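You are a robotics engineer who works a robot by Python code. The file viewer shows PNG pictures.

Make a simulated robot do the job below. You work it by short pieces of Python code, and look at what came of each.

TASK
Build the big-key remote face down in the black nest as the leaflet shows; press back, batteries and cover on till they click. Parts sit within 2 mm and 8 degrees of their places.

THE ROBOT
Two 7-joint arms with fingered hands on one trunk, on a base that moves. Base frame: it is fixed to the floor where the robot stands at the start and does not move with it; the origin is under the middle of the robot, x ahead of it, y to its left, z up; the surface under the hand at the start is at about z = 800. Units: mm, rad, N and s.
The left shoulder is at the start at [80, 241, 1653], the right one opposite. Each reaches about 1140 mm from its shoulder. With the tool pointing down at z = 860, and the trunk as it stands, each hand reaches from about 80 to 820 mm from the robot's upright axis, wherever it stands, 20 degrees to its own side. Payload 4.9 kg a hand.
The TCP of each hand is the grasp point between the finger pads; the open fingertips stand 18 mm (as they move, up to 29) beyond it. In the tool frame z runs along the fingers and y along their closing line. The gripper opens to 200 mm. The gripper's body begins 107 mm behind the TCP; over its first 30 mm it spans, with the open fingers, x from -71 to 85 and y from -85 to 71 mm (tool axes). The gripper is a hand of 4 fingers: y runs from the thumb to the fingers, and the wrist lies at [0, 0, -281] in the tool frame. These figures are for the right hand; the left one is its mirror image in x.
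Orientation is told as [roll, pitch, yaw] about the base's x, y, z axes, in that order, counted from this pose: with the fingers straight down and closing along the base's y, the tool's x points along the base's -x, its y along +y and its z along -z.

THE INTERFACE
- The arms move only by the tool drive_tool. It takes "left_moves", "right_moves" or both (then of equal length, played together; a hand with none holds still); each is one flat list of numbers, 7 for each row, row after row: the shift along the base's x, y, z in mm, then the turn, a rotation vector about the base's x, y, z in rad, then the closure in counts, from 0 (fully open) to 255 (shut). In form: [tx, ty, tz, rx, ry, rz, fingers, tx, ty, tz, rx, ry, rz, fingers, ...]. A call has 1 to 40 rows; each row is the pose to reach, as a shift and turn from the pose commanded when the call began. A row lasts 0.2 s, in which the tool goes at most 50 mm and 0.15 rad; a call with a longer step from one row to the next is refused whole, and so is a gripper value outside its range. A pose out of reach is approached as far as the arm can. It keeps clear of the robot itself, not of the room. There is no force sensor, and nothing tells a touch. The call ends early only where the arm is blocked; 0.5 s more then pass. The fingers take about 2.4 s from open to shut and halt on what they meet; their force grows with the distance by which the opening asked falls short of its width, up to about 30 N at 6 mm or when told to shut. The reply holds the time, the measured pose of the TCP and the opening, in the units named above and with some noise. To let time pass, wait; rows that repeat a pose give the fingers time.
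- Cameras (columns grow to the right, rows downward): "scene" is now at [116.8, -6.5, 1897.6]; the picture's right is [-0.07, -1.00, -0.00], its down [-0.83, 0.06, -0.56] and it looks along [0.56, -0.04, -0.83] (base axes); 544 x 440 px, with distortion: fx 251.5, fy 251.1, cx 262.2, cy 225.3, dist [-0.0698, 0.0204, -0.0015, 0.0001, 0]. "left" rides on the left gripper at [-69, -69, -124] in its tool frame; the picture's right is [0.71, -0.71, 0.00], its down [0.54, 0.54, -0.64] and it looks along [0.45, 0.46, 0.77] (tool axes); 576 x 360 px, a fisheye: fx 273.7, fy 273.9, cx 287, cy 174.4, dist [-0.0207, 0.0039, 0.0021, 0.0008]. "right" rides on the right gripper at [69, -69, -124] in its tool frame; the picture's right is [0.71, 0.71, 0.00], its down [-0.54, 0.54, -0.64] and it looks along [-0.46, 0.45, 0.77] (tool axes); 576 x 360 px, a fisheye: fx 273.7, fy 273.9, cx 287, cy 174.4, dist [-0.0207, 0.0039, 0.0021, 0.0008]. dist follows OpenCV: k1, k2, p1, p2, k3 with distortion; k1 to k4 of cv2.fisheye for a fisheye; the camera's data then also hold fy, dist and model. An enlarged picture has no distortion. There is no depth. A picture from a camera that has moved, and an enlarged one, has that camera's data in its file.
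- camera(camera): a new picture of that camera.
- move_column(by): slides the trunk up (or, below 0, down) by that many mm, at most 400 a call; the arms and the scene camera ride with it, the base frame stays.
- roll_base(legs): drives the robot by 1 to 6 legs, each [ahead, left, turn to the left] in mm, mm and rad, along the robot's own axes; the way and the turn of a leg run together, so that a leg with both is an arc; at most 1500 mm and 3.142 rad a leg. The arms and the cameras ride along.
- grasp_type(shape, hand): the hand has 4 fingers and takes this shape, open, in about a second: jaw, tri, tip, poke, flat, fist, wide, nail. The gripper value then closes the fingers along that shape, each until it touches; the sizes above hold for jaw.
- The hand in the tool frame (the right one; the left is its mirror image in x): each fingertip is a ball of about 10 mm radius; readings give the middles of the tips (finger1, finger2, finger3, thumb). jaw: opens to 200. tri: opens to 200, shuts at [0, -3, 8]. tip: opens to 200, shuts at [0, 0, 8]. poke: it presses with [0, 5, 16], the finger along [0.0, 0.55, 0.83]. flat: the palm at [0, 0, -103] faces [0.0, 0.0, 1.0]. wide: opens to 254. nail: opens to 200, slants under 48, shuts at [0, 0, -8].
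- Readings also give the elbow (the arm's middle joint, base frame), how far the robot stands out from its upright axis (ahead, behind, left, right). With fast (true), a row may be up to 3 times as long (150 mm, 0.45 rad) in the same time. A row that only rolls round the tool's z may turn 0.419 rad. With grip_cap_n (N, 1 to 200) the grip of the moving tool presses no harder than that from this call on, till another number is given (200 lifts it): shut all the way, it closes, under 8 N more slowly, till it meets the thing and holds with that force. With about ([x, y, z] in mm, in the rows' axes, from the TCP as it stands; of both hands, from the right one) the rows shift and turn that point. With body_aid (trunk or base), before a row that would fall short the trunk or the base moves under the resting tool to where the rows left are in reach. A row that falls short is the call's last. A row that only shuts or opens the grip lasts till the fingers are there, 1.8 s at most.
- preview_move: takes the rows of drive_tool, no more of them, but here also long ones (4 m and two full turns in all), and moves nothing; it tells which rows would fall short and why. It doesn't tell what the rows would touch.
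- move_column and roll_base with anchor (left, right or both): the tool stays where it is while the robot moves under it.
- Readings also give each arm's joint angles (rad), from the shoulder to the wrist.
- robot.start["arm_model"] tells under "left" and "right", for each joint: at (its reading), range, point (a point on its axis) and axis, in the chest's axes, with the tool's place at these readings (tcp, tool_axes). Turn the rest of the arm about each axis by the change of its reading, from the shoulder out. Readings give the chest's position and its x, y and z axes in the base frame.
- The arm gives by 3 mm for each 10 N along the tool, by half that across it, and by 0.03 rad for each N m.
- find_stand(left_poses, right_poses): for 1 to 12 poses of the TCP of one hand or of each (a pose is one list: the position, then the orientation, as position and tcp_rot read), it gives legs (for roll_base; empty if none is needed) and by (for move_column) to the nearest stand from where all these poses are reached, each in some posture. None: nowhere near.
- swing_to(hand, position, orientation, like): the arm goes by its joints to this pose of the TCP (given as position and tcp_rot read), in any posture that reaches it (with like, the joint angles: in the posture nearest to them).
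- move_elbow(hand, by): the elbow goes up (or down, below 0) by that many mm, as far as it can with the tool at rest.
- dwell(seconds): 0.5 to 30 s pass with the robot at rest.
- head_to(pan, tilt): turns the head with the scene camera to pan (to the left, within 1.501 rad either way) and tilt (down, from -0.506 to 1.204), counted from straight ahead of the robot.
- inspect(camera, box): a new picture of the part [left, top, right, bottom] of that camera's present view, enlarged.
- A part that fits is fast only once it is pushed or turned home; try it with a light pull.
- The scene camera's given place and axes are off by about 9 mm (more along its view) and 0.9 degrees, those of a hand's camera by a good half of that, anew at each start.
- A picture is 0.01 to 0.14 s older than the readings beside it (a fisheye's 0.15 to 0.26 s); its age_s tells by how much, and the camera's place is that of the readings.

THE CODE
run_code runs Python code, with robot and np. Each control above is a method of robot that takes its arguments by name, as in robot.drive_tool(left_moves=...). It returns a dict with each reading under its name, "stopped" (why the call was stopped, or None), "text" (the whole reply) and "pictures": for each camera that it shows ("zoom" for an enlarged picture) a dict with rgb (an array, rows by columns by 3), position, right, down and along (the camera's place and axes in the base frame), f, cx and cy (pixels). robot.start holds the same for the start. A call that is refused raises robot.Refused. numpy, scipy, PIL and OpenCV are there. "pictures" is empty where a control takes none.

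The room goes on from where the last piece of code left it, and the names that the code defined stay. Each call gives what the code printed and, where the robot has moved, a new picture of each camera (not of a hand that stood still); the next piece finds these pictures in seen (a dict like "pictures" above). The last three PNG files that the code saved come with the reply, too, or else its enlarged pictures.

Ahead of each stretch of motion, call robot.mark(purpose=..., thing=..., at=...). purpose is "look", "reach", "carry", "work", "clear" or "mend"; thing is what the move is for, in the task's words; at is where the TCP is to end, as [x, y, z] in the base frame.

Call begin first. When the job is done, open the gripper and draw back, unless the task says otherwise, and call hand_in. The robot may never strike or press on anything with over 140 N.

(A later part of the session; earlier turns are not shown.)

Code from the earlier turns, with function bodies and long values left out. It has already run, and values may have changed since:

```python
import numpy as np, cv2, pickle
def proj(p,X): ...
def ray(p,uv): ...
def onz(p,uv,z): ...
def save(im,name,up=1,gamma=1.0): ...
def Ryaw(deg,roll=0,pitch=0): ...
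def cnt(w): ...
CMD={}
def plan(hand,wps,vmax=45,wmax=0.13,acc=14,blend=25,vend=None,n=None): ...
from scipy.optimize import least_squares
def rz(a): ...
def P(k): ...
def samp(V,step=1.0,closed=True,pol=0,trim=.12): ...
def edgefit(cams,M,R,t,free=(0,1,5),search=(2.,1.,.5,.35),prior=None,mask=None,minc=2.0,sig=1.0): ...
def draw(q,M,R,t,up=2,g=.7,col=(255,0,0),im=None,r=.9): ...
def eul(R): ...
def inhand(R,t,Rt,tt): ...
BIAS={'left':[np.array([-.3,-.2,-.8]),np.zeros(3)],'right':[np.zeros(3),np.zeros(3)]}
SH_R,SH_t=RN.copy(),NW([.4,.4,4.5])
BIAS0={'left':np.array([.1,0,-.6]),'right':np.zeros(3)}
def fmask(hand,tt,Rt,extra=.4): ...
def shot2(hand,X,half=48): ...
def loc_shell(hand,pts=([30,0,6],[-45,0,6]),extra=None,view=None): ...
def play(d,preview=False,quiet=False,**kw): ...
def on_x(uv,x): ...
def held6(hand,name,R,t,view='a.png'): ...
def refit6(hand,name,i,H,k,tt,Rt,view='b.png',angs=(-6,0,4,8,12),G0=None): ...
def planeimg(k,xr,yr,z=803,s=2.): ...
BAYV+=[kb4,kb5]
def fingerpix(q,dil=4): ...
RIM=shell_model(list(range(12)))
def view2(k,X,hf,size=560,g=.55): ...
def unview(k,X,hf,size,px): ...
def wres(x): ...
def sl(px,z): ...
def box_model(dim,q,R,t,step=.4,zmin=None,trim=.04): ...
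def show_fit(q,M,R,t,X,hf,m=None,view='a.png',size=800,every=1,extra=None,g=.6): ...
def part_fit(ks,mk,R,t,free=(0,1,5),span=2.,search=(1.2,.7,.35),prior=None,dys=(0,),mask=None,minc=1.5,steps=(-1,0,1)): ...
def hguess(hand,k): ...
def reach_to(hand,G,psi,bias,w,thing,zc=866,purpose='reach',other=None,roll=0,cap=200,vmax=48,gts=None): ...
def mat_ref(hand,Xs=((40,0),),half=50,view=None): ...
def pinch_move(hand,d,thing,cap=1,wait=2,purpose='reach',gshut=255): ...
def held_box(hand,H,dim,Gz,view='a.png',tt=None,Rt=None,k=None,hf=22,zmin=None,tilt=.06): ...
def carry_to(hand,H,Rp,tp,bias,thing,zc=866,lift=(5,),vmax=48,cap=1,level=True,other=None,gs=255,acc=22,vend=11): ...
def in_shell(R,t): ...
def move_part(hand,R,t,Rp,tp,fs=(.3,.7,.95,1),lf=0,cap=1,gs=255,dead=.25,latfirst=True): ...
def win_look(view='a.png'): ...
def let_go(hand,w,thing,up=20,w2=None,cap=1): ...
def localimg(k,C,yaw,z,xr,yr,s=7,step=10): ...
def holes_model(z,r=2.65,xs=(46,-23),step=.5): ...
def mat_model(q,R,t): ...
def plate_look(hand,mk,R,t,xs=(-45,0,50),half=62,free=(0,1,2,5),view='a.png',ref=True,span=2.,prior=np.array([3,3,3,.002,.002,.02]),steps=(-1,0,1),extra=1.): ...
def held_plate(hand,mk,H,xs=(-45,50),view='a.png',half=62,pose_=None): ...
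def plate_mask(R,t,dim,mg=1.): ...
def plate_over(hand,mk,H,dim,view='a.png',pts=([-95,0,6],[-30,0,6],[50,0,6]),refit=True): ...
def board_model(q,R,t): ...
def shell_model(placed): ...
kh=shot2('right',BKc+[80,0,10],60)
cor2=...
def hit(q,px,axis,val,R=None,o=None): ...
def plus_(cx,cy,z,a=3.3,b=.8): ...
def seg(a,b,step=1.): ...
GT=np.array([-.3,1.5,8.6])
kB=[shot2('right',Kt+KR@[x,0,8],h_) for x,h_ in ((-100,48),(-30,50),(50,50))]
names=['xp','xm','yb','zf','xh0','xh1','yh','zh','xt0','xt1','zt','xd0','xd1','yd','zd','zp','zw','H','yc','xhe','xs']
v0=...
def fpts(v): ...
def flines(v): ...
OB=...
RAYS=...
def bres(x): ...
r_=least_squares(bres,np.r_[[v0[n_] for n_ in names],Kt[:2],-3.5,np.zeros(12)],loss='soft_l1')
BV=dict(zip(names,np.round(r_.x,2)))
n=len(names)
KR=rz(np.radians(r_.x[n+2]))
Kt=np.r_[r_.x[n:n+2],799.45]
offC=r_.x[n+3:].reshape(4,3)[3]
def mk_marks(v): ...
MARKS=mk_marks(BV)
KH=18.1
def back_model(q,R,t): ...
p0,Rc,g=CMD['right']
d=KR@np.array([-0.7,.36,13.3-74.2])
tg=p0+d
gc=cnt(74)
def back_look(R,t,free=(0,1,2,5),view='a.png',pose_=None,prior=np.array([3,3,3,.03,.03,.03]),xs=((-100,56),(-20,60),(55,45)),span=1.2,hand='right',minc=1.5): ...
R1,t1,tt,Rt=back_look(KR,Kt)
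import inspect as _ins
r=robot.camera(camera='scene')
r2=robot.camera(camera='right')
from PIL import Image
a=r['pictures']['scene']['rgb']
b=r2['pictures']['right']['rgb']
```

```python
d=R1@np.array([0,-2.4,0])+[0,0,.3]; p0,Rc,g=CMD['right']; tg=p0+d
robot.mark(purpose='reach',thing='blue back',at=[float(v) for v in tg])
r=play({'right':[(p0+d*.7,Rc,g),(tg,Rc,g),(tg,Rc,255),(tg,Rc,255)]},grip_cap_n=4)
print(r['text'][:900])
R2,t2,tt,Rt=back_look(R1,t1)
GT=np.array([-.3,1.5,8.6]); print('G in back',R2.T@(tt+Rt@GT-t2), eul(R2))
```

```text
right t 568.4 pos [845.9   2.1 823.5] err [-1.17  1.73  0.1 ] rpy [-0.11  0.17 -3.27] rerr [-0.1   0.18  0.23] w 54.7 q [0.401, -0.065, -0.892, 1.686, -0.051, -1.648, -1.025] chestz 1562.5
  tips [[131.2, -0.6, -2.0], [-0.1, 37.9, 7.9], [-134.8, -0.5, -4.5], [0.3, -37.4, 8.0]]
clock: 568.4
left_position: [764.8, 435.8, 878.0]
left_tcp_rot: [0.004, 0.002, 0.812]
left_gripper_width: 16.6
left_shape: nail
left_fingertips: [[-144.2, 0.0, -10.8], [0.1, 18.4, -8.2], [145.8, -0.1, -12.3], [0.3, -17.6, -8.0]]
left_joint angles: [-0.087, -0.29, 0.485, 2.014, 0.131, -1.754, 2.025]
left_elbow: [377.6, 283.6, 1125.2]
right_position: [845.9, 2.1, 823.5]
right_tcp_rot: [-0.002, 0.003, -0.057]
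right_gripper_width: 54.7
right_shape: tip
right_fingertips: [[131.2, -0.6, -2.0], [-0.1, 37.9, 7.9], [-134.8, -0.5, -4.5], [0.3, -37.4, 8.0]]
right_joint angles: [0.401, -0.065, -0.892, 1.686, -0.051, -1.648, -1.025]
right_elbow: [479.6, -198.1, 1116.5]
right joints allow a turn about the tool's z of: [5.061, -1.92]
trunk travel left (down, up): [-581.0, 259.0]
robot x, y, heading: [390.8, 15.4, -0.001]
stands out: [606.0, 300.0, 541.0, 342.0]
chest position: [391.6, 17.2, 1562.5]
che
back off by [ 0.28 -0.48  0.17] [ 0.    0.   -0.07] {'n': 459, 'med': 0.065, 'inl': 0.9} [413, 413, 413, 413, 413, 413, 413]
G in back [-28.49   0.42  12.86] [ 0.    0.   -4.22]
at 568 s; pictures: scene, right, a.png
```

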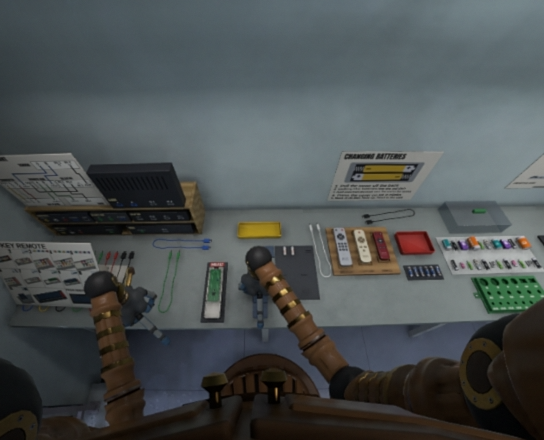

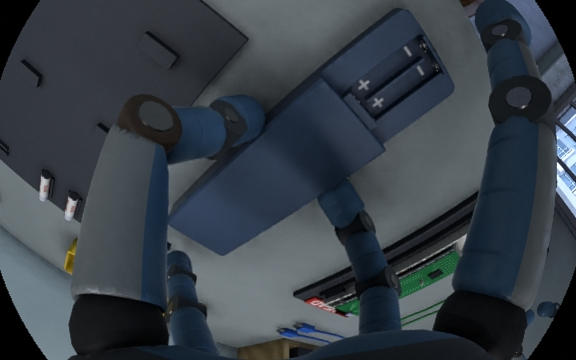

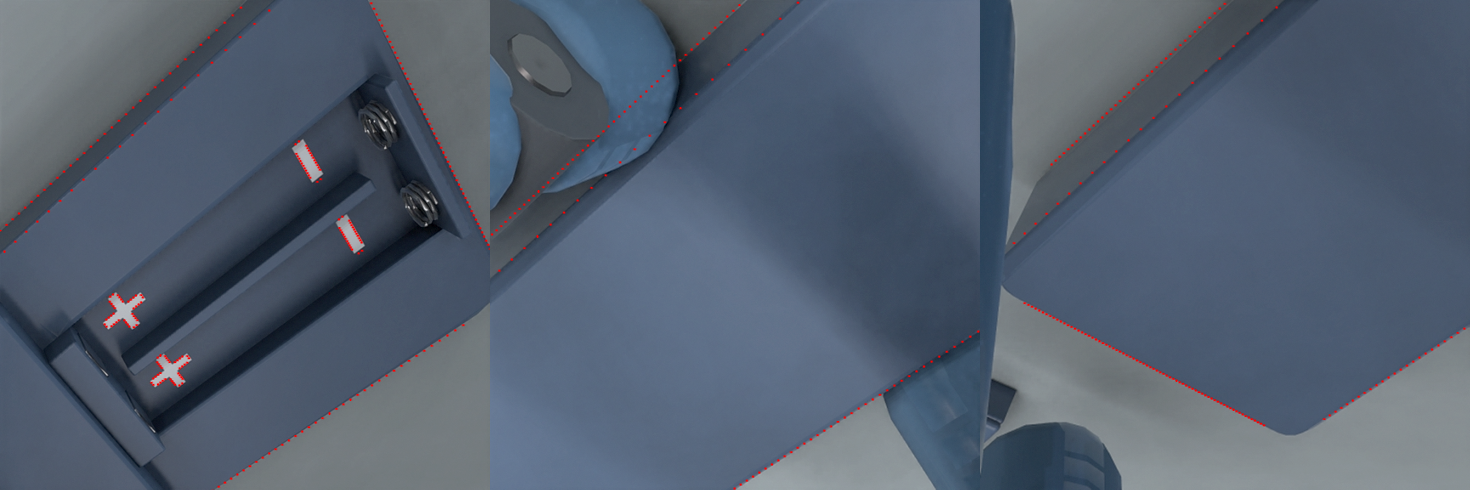

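```python
H0=inhand(R2,t2,Rt,tt); p0,Rc,g=CMD['right']
robot.mark(purpose='carry',thing='blue back',at=[float(v) for v in p0+[0,0,12]])
r=play({'right':[(p0+[0,0,z_],Rc,255) for z_ in (.6,1.5,3,5.5,9,12)]},grip_cap_n=4)
k=shot2('right',t2+[0,0,20],60); tt,Rt=hguess('right',k)
R3,t3,tt,Rt=back_look(Rt@H0[0],tt+Rt@H0[1],free=range(6))
H=inhand(R3,t3,Rt,tt); print(eul(R3),t3,H[1],H0[1])
```

```text
right t 570.0 pos [847.4   2.6 835.7] err [0.33 2.23 0.3 ] rpy [ 0.    0.06 -3.27] rerr [0.   0.06 0.23] w 54.7 q [0.398, -0.065, -0.888, 1.716, -0.052, -1.676, -1.026] chestz 1562.5
  tips [[125.4, -0.1, 1.6], [-0.1, 37.9, 7.9], [-126.6, -0.2, -0.5], [0.3, -37.4, 8.0]]
back off by [0.23 0.32 0.44] [ 0.09 -1.36  0.09] {'n': 461, 'med': 0.047, 'inl': 0.86} [396, 396, 396, 392, 392, 392, 391]
[ 0.27 -1.39 -4.14] [876.24   4.27 813.78] [-29.01   0.99  20.96] [-28.81   0.66  21.4 ]
at 570 s; pictures: scene, right, a.png
```

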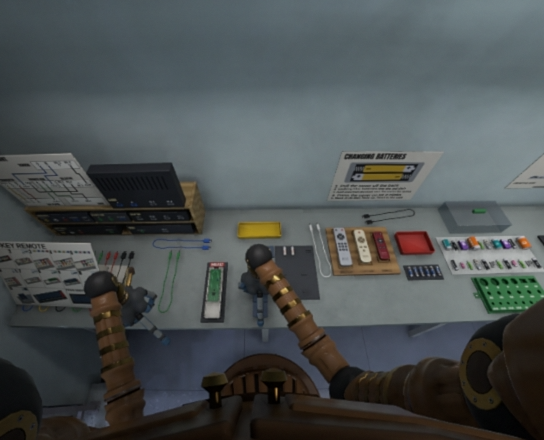

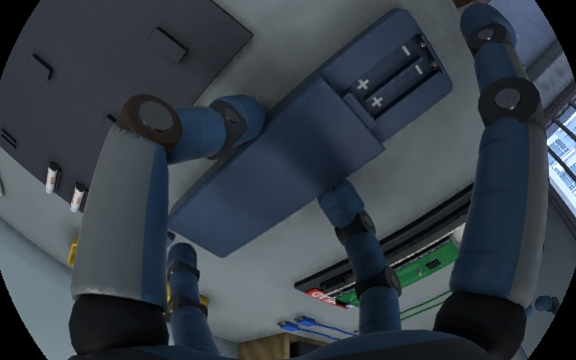

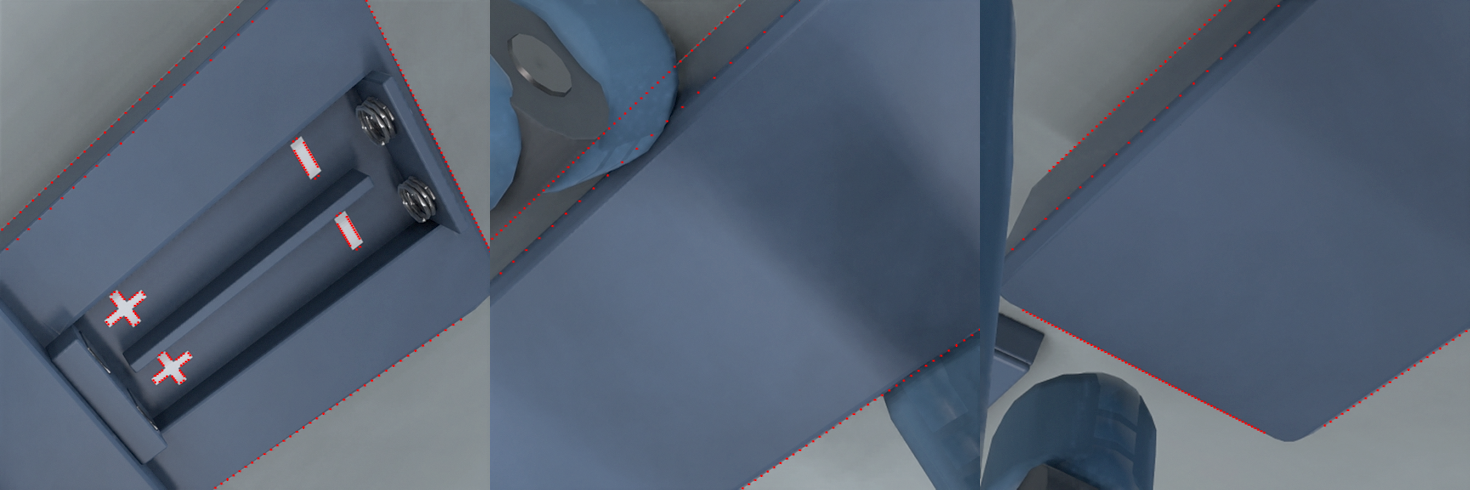

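```python
carry_to('right',H,SH_R,SH_t+SH_R@[0,0,31],(-1,2.4,0),'blue back',zc=880,lift=(5,),vmax=36,cap=3.5,acc=12,vend=8)
k=shot2('right',SH_t+[0,0,20],60); tt,Rt=hguess('right',k)
R3,t3,tt,Rt=back_look(Rt@H[0],tt+Rt@H[1],free=range(6))
H=inhand(R3,t3,Rt,tt); print(eul(R3),t3,H[1]); in_shell(R3,t3)
```

```text
to [856.9  186.58 865.7 ] [ 0.    0.   -2.41]
right t 572.9 pos [857.4 187.2 865.8] err [0.5  0.62 0.1 ] rpy [-0.11 -0.17 -2.52] rerr [-0.12 -0.17 -0.12] w 52.8 q [-0.068, 0.379, -1.031, 1.449, 0.321, -1.642, -0.433] chestz 1563.3
  tips [[127.8, -0.3, -0.3], [-0.4, 36.1, 9.7], [-127.9, 0.5, -1.0], [-0.8, -36.0, 8.0]]
13 rows
back off by [0.42 0.12 0.26] [-0.88 -1.62  0.08] {'n': 453, 'med': 0.036, 'inl': 0.88} [399, 394, 394, 394, 394, 313, 162]
[-0.5  -3.32 -3.27] [885.74 188.77 844.61] [-29.43   1.12  20.7 ]
in shell: xyz [ 0.81  0.06 30.87] yaw -0.03 lean [-3.31  0.5 ]
at 573 s; pictures: scene, right, a.png
```

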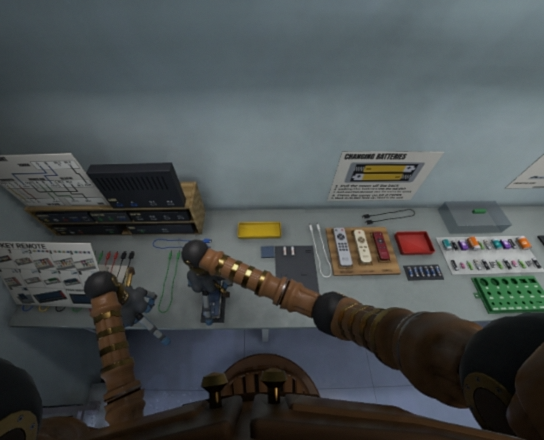

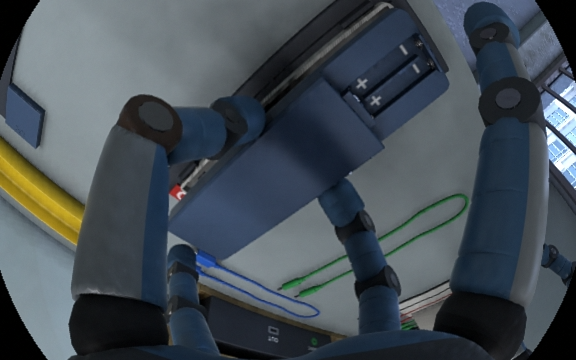

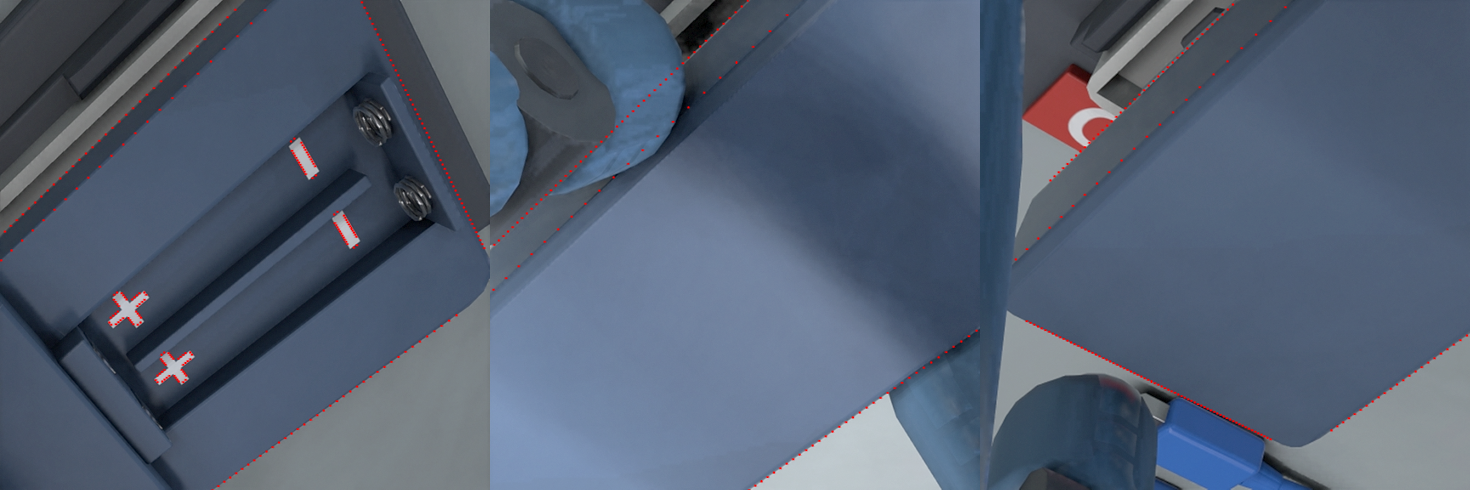

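```python
SH_old=(SH_R.copy(),SH_t.copy())
msk=plate_mask(R3,t3+R3@[-24.5,0,0],(210,58,18),1.)
try:
    out=loc_shell('right',pts=([60,-27,6],[-50,-27,6],[-115,-27,6]),extra=msk,view='a.png'); print(out)
except Exception as e: print('err',e)
print(SH_t,eul(SH_R),SH_old[1])
import dis
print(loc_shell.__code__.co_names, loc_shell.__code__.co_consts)
```

```text
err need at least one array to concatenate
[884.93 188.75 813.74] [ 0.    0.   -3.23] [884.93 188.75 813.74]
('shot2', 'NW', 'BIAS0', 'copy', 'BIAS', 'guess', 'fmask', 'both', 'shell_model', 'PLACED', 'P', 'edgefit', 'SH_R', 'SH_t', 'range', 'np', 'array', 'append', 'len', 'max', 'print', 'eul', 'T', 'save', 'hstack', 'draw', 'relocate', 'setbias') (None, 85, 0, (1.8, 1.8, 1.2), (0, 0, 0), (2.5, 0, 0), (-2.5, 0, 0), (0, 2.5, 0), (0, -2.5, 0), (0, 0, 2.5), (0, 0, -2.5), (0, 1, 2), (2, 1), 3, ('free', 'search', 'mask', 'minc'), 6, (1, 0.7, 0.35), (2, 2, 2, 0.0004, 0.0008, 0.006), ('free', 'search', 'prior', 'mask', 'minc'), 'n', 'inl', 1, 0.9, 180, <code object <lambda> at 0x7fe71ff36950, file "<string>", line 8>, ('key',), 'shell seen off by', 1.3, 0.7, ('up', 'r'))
at 573 s; pictures: 1824_zoom.png, 1825_zoom.png, 1826_zoom.png
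```

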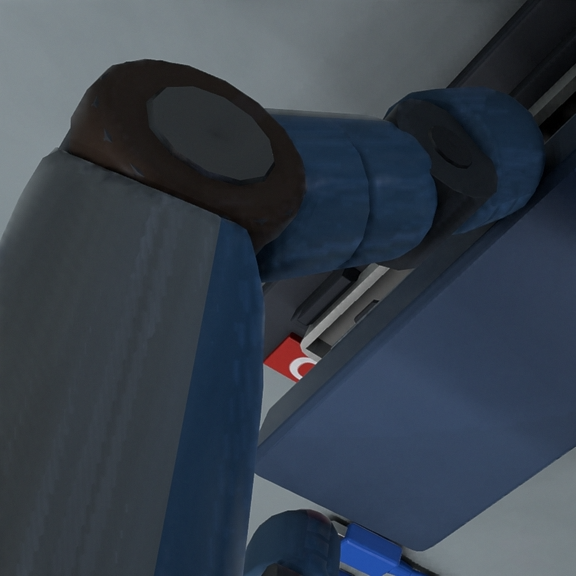

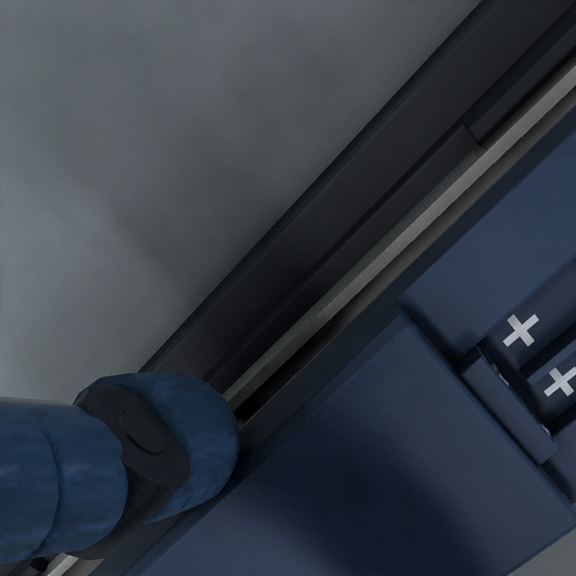

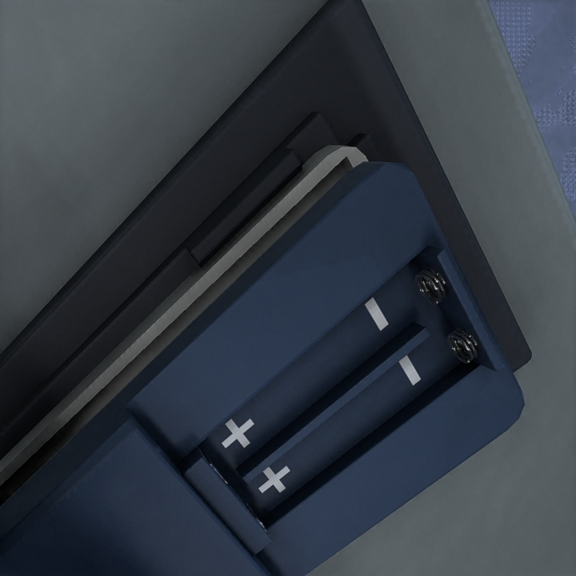

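```python
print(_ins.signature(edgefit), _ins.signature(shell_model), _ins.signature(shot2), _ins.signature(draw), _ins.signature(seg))
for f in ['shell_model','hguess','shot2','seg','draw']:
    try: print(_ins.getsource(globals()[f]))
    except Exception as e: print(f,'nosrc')
print(RIM.shape, RIM[:3], RIM[:,:3].min(0), RIM[:,:3].max(0))
print(BIAS, BIAS0)
```

```text
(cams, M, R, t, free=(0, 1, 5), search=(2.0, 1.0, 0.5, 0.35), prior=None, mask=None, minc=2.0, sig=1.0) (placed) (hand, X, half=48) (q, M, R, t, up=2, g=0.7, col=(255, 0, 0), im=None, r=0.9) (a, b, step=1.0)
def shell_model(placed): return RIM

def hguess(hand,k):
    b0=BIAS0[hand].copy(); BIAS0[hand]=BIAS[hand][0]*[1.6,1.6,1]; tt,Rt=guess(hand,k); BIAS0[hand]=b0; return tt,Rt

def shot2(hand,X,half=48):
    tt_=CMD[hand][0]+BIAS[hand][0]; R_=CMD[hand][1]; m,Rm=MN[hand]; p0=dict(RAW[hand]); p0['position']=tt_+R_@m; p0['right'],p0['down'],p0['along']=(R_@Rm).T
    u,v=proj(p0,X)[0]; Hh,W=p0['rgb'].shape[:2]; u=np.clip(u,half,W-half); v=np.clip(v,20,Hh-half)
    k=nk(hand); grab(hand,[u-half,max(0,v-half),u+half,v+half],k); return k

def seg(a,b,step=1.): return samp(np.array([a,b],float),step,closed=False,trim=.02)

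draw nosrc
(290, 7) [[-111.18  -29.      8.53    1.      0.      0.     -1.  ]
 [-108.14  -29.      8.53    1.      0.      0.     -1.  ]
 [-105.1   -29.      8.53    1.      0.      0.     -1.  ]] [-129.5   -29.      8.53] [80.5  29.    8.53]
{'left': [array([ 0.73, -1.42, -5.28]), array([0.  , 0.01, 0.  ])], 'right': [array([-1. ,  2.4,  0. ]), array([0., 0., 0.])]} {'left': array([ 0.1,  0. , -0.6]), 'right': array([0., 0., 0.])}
at 573 s; pictures: none, as the robot has not moved
```

```python
def rim_look(hand,extra=None,pts=(([74,-26,8],24),([-124,-26,8],30),([-70,-28,8],50)),view='a.png',free=(0,1,5)):
    ks=[shot2(hand,SH_t+SH_R@p_,h_) for p_,h_ in pts]; tt,Rt=hguess(hand,ks[0]); qs=[P(k_) for k_ in ks]; fm_=fmask(hand,tt,Rt,1.5)
    m=(lambda q,X: fm_(q,X)&extra(q,X)) if extra else fm_; res=[]
    M=RIM[RIM[:,1]<0] if extra else RIM
    for dd in ([0,0,0],[1.2,0,0],[-1.2,0,0],[0,1.2,0],[0,-1.2,0]):
        try:
            Ra,ta,i=edgefit(qs,M,SH_R,SH_t+dd,free=free,search=(1.3,.8,.5,.35),mask=m,minc=2,prior=np.array([3,3,3,.01,.01,.01])); res.append((i['n']*i['inl'],Ra,ta,i))
        except Exception as e: pass
    res.sort(key=lambda x:-x[0])
    for r_ in res: print(round(r_[0]),r_[2]-SH_t,eul(r_[1]@SH_R.T),r_[3])
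    Ra,ta=(res[0][1],res[0][2]) if res else (SH_R,SH_t)
    if view: save(np.hstack([draw(q_,RIM,Ra,ta,up=.85,r=.8) for q_ in qs]),view)
    return Ra,ta,tt,Rt,qs
Ra,ta,tt,Rt,qs=rim_look('right',msk)
print(RIM[(RIM[:,1]<-20)&((RIM[:,0]>65)|(RIM[:,0]<-118))])
```

```text
73 [ 2.16 -0.17  0.  ] [0.   0.   0.06] {'n': 73, 'med': 0.014, 'inl': 1.0}
73 [ 2.16 -0.17  0.  ] [0.   0.   0.06] {'n': 73, 'med': 0.013, 'inl': 1.0}
72 [-1.2   0.02  0.  ] [0.   0.   0.06] {'n': 72, 'med': 0.012, 'inl': 1.0}
72 [-0.05 -0.05  0.  ] [0.   0.   0.06] {'n': 72, 'med': 0.012, 'inl': 1.0}
72 [ 0.05 -0.05  0.  ] [0.   0.   0.06] {'n': 72, 'med': 0.015, 'inl': 1.0}
[[  80.5   -22.84    8.53    0.      1.      0.     -1.  ]
 [-129.5   -22.84    8.53    0.     -1.      0.     -1.  ]
 [  78.    -20.67    8.53    0.      1.      0.      1.  ]
 [-127.    -20.67    8.53    0.     -1.      0.      1.  ]]
at 573 s; pictures: a.png
```

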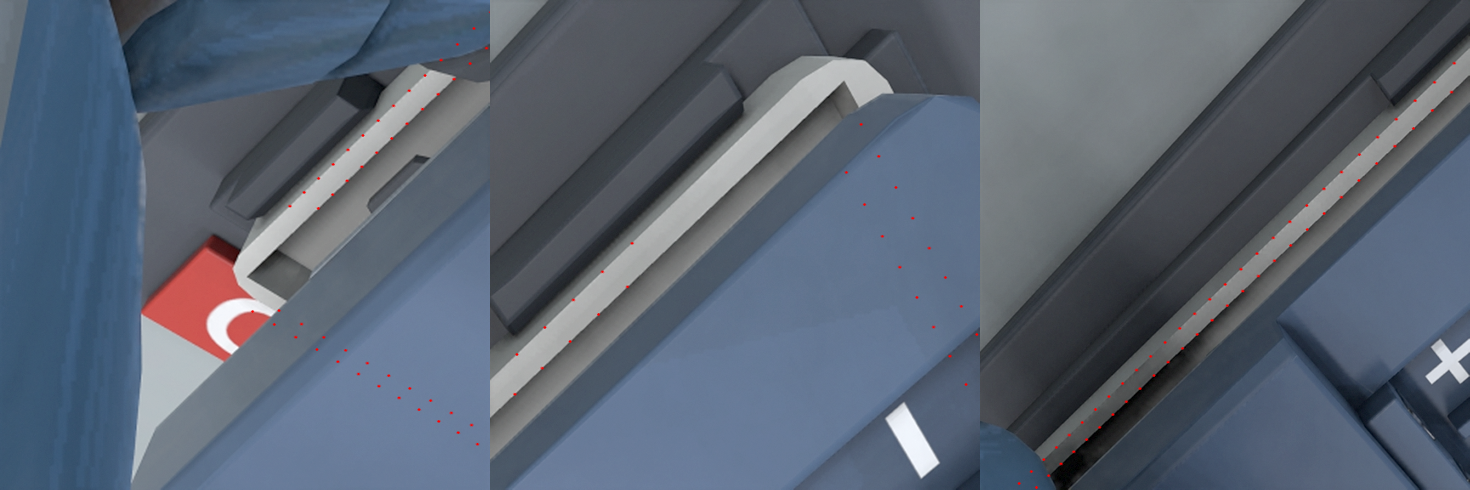

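```python
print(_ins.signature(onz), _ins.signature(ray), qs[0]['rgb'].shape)
zz=SH_t[2]+8.53
for q,(u,v) in zip(qs,[(247,277),(353,80)]):
    X=onz(q,u/.85,v/.85,zz); print(SH_R.T@(X-SH_t))
print(in_shell(R3,t3))
```

```text
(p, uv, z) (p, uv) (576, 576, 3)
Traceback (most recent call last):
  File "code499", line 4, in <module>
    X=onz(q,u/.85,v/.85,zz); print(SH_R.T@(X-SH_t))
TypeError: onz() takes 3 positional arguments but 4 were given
at 573 s; pictures: none, as the robot has not moved
```

```python
for q,(u,v) in zip(qs,[(247,277),(353,80)]):
    X=np.ravel(onz(q,np.array([u/.85,v/.85]),zz)); print(SH_R.T@(X-SH_t))
in_shell(R3,t3)
```

```text
[ 78.07 -26.32   8.53]
[-127.68  -26.74    8.53]
in shell: xyz [ 0.81  0.06 30.87] yaw -0.03 lean [-3.31  0.5 ]
at 573 s; pictures: none, as the robot has not moved
```

```python
tp=SH_t+SH_R@[-.3,0,13.5]
robot.mark(purpose='carry',thing='blue back',at=[float(v) for v in CMD['right'][0]+[0,0,-22]])
move_part('right',R3,t3,SH_R,tp,fs=(.15,.45,.75,.95,1),lf=1,cap=3.5)
k=shot2('right',SH_t+[0,0,20],60); tt,Rt=hguess('right',k)
R3,t3,tt,Rt=back_look(Rt@H[0],tt+Rt@H[1],free=range(6))
H=inhand(R3,t3,Rt,tt); print(eul(R3),t3,H[1]); in_shell(R3,t3)
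msk=plate_mask(R3,t3+R3@[-24.5,0,0],(210,58,18),.5)
Ra,ta,tt,Rt,qs=rim_look('right',msk,view='b.png')
```

```text
move [  0.    -0.29 -15.69] [0.68 3.28 0.05]
back off by [0.06 0.01 0.11] [-0.15 -0.11  0.04] {'n': 448, 'med': 0.045, 'inl': 0.88} [394, 394, 394, 393, 389, 389, 389]
[-0.1  -0.32 -3.19] [884.12 188.78 827.71] [-29.48   1.14  20.59]
in shell: xyz [-0.81 -0.01 13.97] yaw 0.05 lean [-0.32  0.1 ]
35 [-1.22 -0.41  0.  ] [0.   0.   0.11] {'n': 35, 'med': 0.016, 'inl': 1.0}
Traceback (most recent call last):
  File "code501", line 8, in <module>
    Ra,ta,tt,Rt,qs=rim_look('right',msk,view='b.png')
                   ~~~~~~~~^^^^^^^^^^^^^^^^^^^^^^^^^^
  File "code498", line 10, in rim_look
    for r_ in res: print(round(r_[0]),r_[2]-SH_t,eul(r_[1]@SH_R.T),r_[3])
                         ~~~~~^^^^^^^
ValueError: cannot convert float NaN to integer
at 574 s; pictures: scene, right, a.png
```

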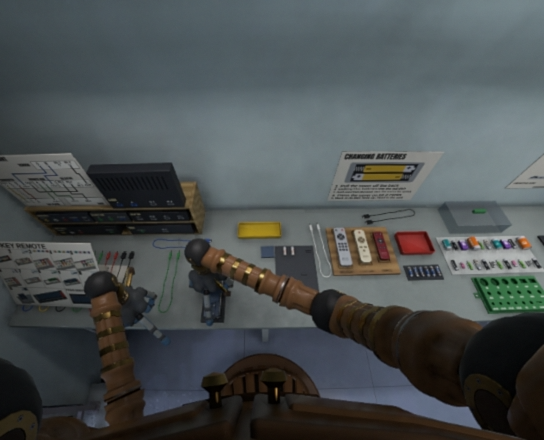

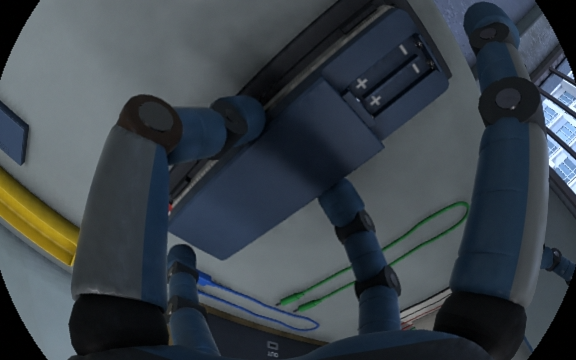

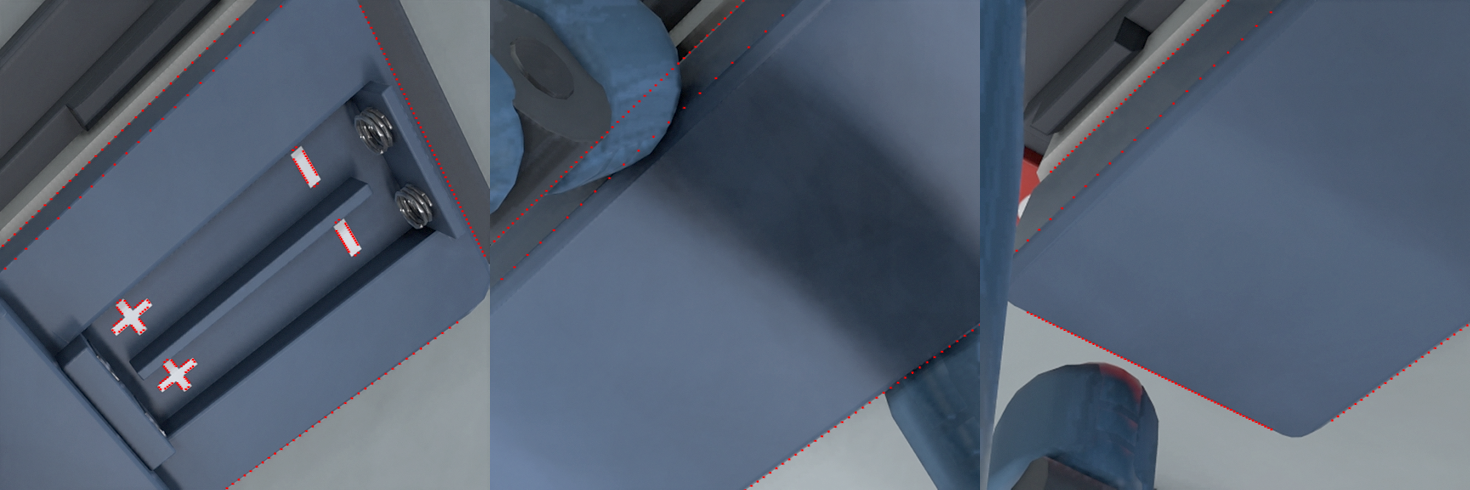

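```python
def corner_view(hand,R,t,view='a.png',pts=(([76,-27,8],16),([-125,-27,8],20),([-70,-28,8],30))):
    ks=[shot2(hand,SH_t+SH_R@p_,h_) for p_,h_ in pts]; tt,Rt=hguess(hand,ks[0]); qs=[P(k_) for k_ in ks]
    M=back_model(qs[0],R,t); ims=[]
    for q in qs:
        im=draw(q,RIM,SH_R,SH_t,up=.85,r=.8); ims.append(im)
    save(np.hstack(ims),view); return qs
qs=corner_view('right',R3,t3)
```

```text
at 574 s; pictures: a.png
```

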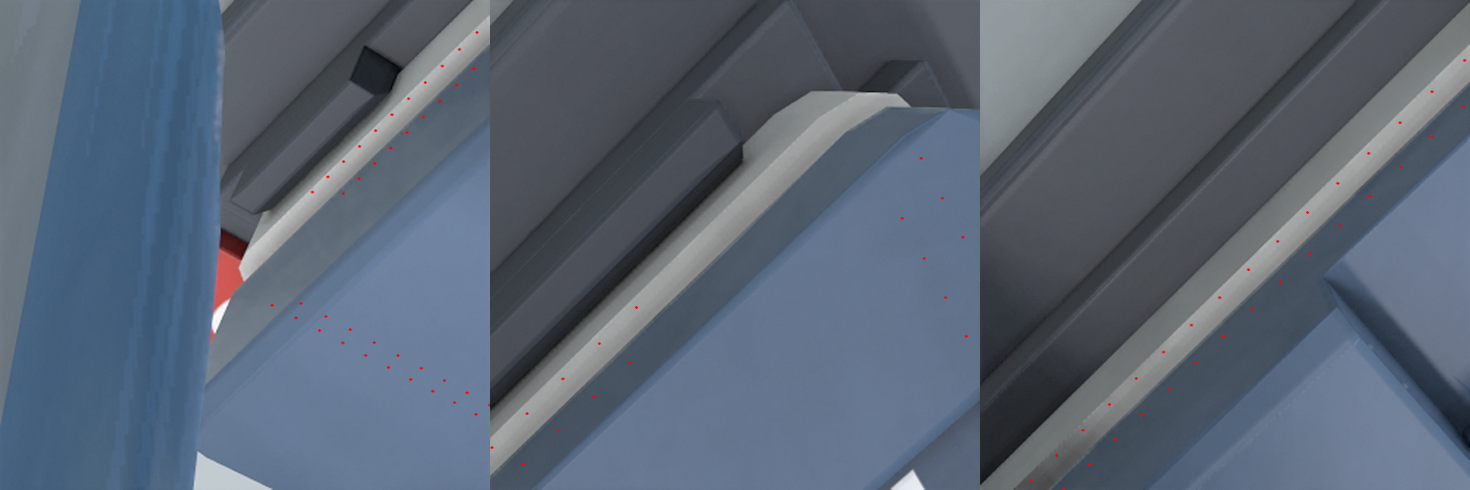

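```python
k=shot2('right',SH_t+SH_R@[-126,-27,10],9); tt,Rt=hguess('right',k); q=P(k)
im=(255*(q['rgb']/255.)**.6).astype(np.uint8); im=cv2.resize(im,None,fx=1.5,fy=1.5,interpolation=cv2.INTER_CUBIC)
def dots(im,q,X,s,col):
    for u,v in proj(q,X): cv2.circle(im,(int(round((u+.5)*s-.5)),int(round((v+.5)*s-.5))),2,col,-1)
for r_ in (5.,):
    C=np.array([[-129.5+r_-r_*np.sin(a),-29+r_-r_*np.cos(a),0] for a in np.radians([0,30,60,90])])
    dots(im,q,(C+[0,0,8.53])@SH_R.T+SH_t,1.5,(255,0,0)); dots(im,q,C@R3.T+t3,1.5,(0,255,0)); dots(im,q,(C+[0,0,9.1])@R3.T+t3,1.5,(255,255,0))
save(im,'a.png'); qc=q
```

```text
at 574 s; pictures: a.png
```

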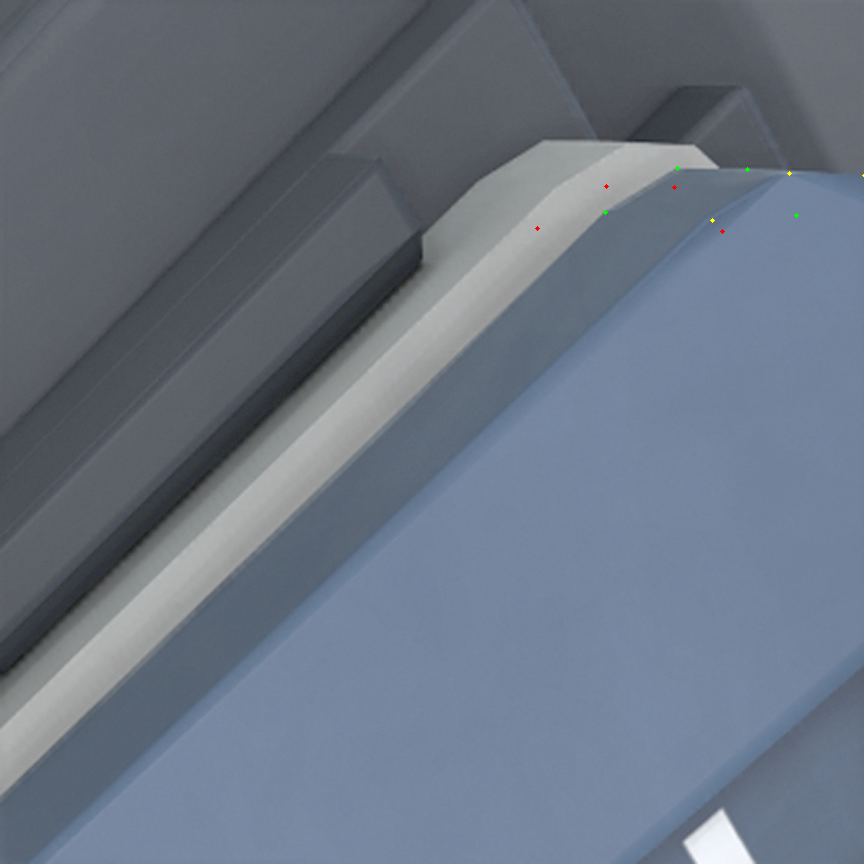

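```python
for uv,a in zip([(555,187),(625,143),(694,145)],[0,30,60]):
    X=np.ravel(onz(qc,np.array(uv)/1.5,zz)); a=np.radians(a); print(SH_R.T@(X-SH_t)-[-129.5+5-5*np.sin(a),-29+5-5*np.cos(a),8.53])
k=shot2('right',SH_t+SH_R@[77,-27,10],7); q=P(k)
im=(255*(q['rgb']/255.)**.6).astype(np.uint8); im=cv2.resize(im,None,fx=1.5,fy=1.5,interpolation=cv2.INTER_CUBIC)
C=np.array([[80.5-5+5*np.sin(a),-29+5-5*np.cos(a),0] for a in np.radians([0,30,60,90])])
dots(im,q,(C+[0,0,8.53])@SH_R.T+SH_t,1.5,(255,0,0)); dots(im,q,C@R3.T+t3,1.5,(0,255,0)); save(im,'a.png'); qh=q
```

```text
[-1.11 -0.64 -0.  ]
[-1.15 -0.66 -0.  ]
[-1.15 -0.62 -0.  ]
at 574 s; pictures: a.png
```

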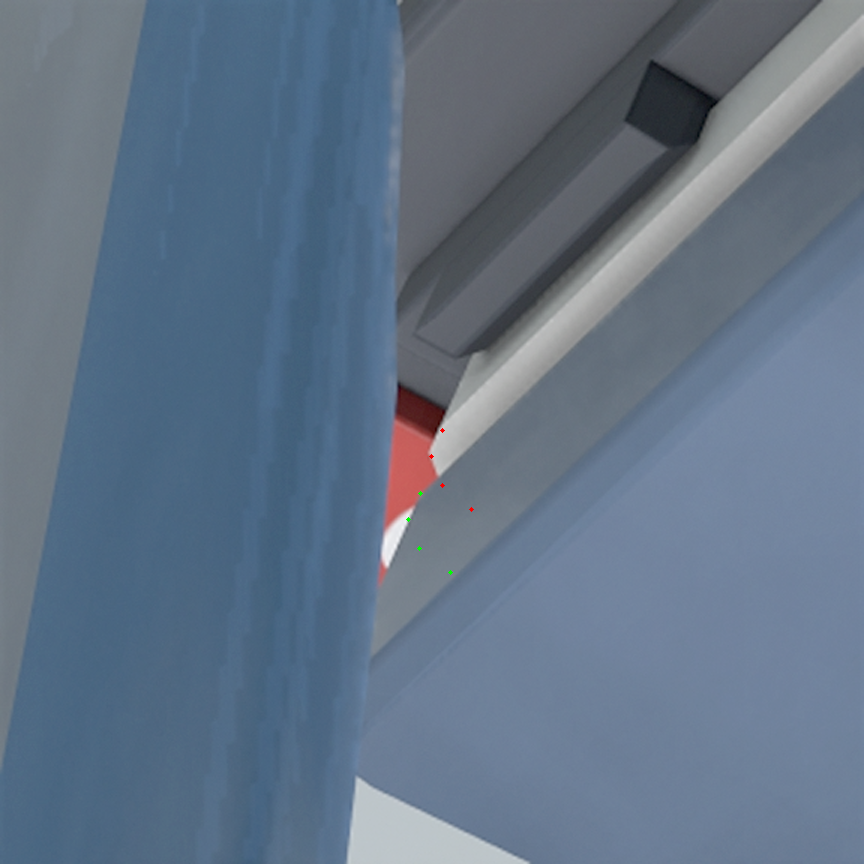

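```python
tp=SH_t+SH_R@[-.96,-.7,8.6]
move_part('right',R3,t3,rz(np.radians(.1))@SH_R,tp,fs=(.15,.5,.85,1,1),lf=0,cap=3.5,dead=.25)
k=shot2('right',SH_t+[0,0,20],60); tt,Rt=hguess('right',k)
R3,t3,tt,Rt=back_look(Rt@H[0],tt+Rt@H[1],free=range(6),view=None)
H=inhand(R3,t3,Rt,tt); print(eul(R3),t3,H[1]); in_shell(R3,t3)
qs=corner_view('right',R3,t3,pts=(([76,-27,8],12),([-125,-27,8],14),([-70,-28,8],24)))
```

```text
move [-0.   -0.71 -5.37] [0.   0.   0.05]
back off by [-0.02 -0.44  0.68] [ 0.73  0.15 -0.05] {'n': 435, 'med': 0.04, 'inl': 0.85} [370, 366, 365, 365, 365, 361, 361]
[ 0.6  -0.12 -3.25] [884.17 188.23 823.15] [-29.44   0.72  19.9 ]
in shell: xyz [-0.73 -0.56  9.41] yaw -0.02 lean [-0.12 -0.6 ]
Traceback (most recent call last):
  File "code505", line 6, in <module>
    qs=corner_view('right',R3,t3,pts=(([76,-27,8],12),([-125,-27,8],14),([-70,-28,8],24)))
  File "code502", line 5, in corner_view
    im=draw(q,RIM,SH_R,SH_t,up=.85,r=.8); ims.append(im)
TypeError: dots() missing 1 required positional argument: 'col'
at 580 s; pictures: scene, right, 1851_zoom.png, 1852_zoom.png, 1853_zoom.png
```

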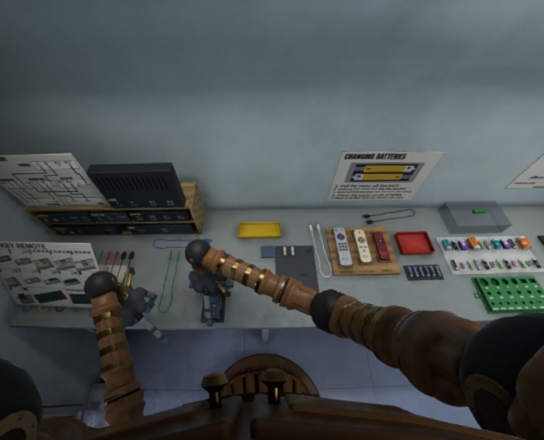

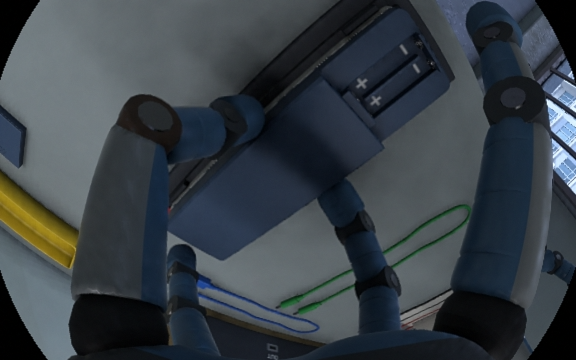

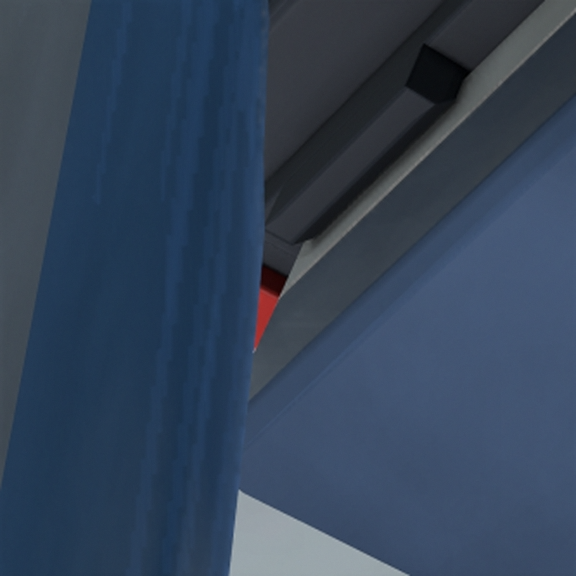

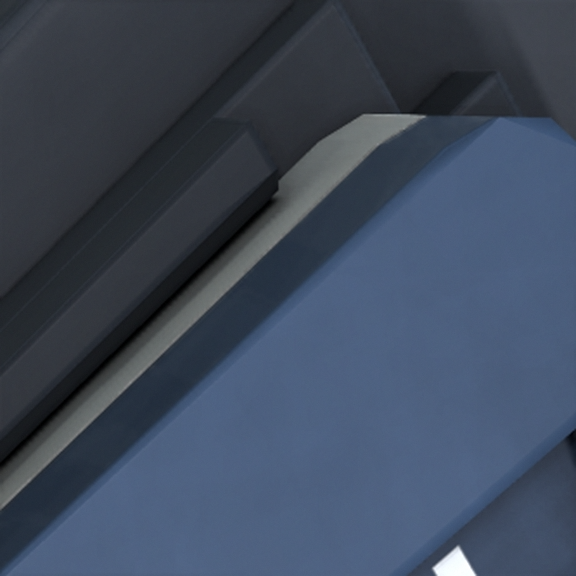

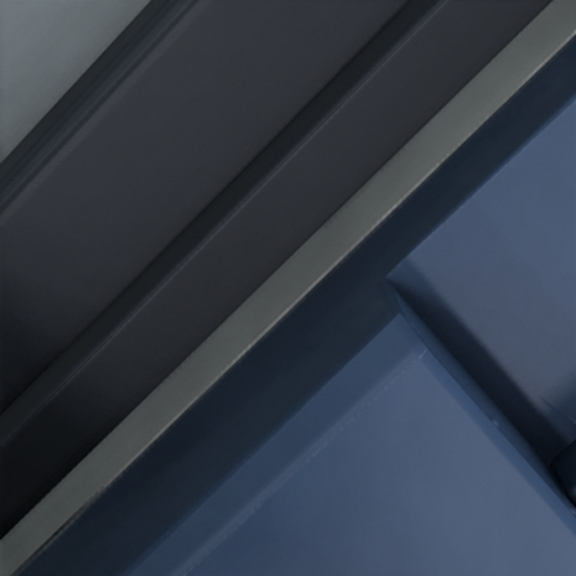

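```python
pdots=dots
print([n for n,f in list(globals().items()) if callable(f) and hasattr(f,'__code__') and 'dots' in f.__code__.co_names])
def draw(q,M,R,t,up=2,g=.7,col=(255,0,0),im=None,r=.9):
    if im is None:
        im=(255*(q['rgb']/255.)**g).astype(np.uint8); im=cv2.resize(im,None,fx=up,fy=up,interpolation=cv2.INTER_CUBIC if up>1 else cv2.INTER_AREA)
    for u,v in proj(q,M[:,:3]@R.T+t):
        if abs(u)<5000 and abs(v)<5000: cv2.circle(im,(int(((u+.5)*up-.5)*16),int(((v+.5)*up-.5)*16)),int(r*16),col,-1,cv2.LINE_AA,4)
    return im
HB=(H[0].copy(),H[1].copy()); PBACK=[CMD['right'][0].copy(),CMD['right'][1].copy()]; RB,tB=R3.copy(),t3.copy()
p1,Rc,g=CMD['right']; Rl=Ryaw(-3.23)
robot.mark(purpose='clear',thing='blue back',at=[float(v) for v in p1+[0,0,24]])
play({'right':[(p1,Rc,cnt(68))]},grip_cap_n=3.5,quiet=True)
pl=plan('right',[(p1+[0,0,12],None,cnt(68)),(p1+[4,0,25],Rl,cnt(68))],vmax=10,acc=6)
robot.mark(purpose='reach',thing='blue back',at=[float(v) for v in p1+[4,0,25]])
r=play({'right':pl+[(p1+[4,0,25],Rl,cnt(2))]},grip_cap_n=200)
R3,t3,tt,Rt=back_look(RB,tB,free=range(6),view=None); in_shell(R3,t3); print('G in back',R3.T@(tt+Rt@GT-t3))
qs=corner_view('right',R3,t3,pts=(([76,-27,8],12),([-125,-27,8],14),([-70,-28,8],24)))
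```

```text
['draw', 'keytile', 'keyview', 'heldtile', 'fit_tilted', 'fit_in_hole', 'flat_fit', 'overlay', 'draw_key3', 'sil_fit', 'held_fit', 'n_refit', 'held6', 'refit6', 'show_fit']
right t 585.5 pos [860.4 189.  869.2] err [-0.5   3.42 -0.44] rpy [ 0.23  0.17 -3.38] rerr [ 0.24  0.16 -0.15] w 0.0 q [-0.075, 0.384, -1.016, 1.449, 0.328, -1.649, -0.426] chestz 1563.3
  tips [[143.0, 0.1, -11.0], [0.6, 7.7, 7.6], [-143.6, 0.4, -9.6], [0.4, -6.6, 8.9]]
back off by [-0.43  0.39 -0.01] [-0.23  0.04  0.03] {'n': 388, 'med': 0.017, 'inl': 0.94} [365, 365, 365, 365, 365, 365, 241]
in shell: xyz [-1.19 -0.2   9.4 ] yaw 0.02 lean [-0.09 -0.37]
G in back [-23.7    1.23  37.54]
at 585 s; pictures: scene, right, a.png
```

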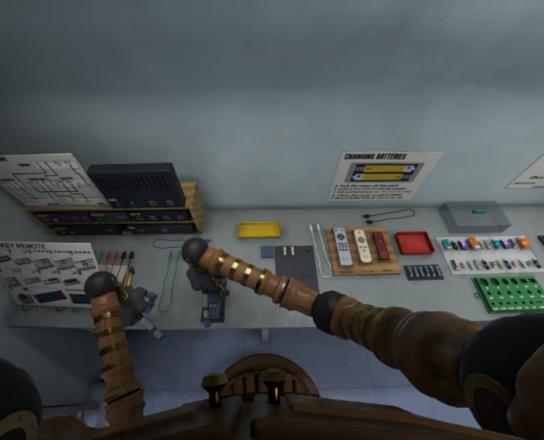

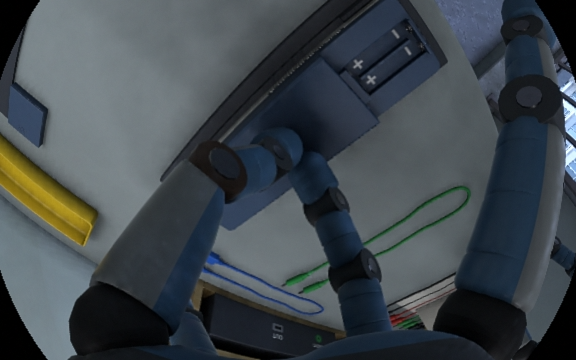

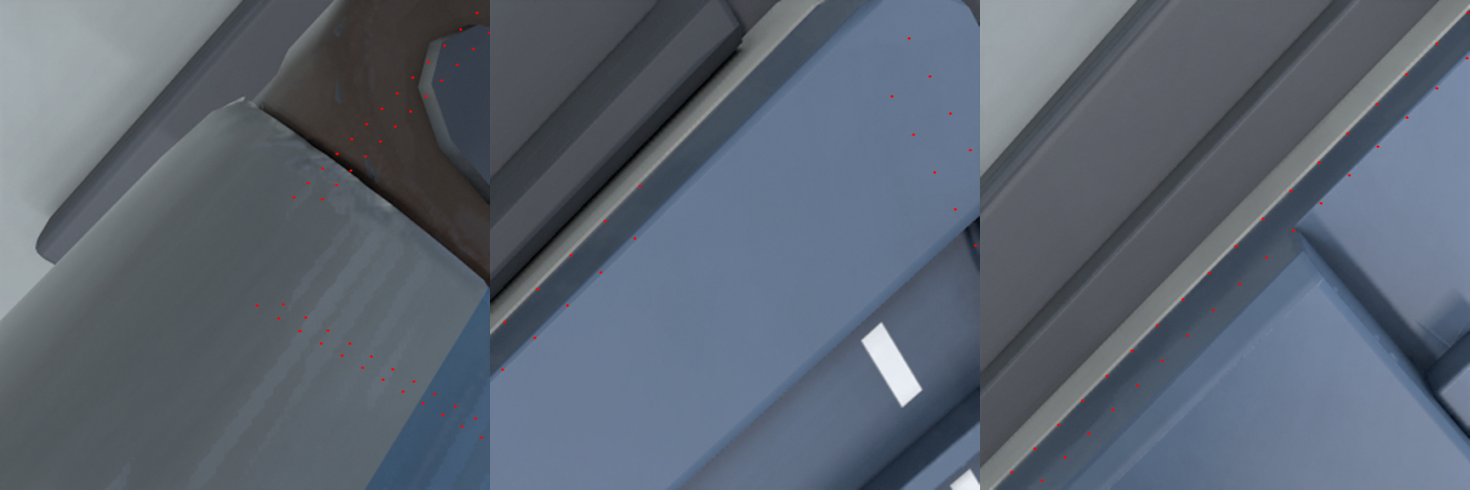

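```python
p1,Rc,g=CMD['right']; PUP=p1.copy()
robot.mark(purpose='work',thing='blue back',at=[float(v) for v in p1+[0,-1,-18]])
r=play({'right':[(p1+[0,-1,-z_],Rc,g) for z_ in (4,8,11,14,16.5,18,18)]},grip_cap_n=200)
k=shot2('right',SH_t+[0,0,20],60)
R4,t4,tt,Rt=back_look(R3,t3,free=range(6),view=None,span=3); in_shell(R4,t4); print('G in back',R4.T@(tt+Rt@GT-t4))
qs=corner_view('right',R4,t4,pts=(([-20,-27,8],22),([-125,-27,8],22),([-70,-28,8],24)))
```

```text
right t 587.0 pos [861.2 187.5 860.7] err [0.3  2.92 9.06] rpy [ 0.17  0.   -3.38] rerr [ 0.17 -0.01 -0.15] w 0.0 q [-0.08, 0.382, -1.014, 1.421, 0.325, -1.625, -0.429] chestz 1564.0
  tips [[114.5, -0.4, 5.7], [-0.6, 6.8, 7.1], [-116.4, -0.1, 7.9], [0.7, -5.3, 7.3]]
back off by [ 0.47 -0.5  -5.24] [-0.07  0.24  0.02] {'n': 332, 'med': 0.035, 'inl': 0.89} [295, 295, 88, 88, 82, 78, 70]
in shell: xyz [-0.69 -0.67  4.16] yaw 0.03 lean [ 0.14 -0.29]
G in back [-23.73   0.28  29.33]
at 592 s; pictures: scene, right, a.png
```

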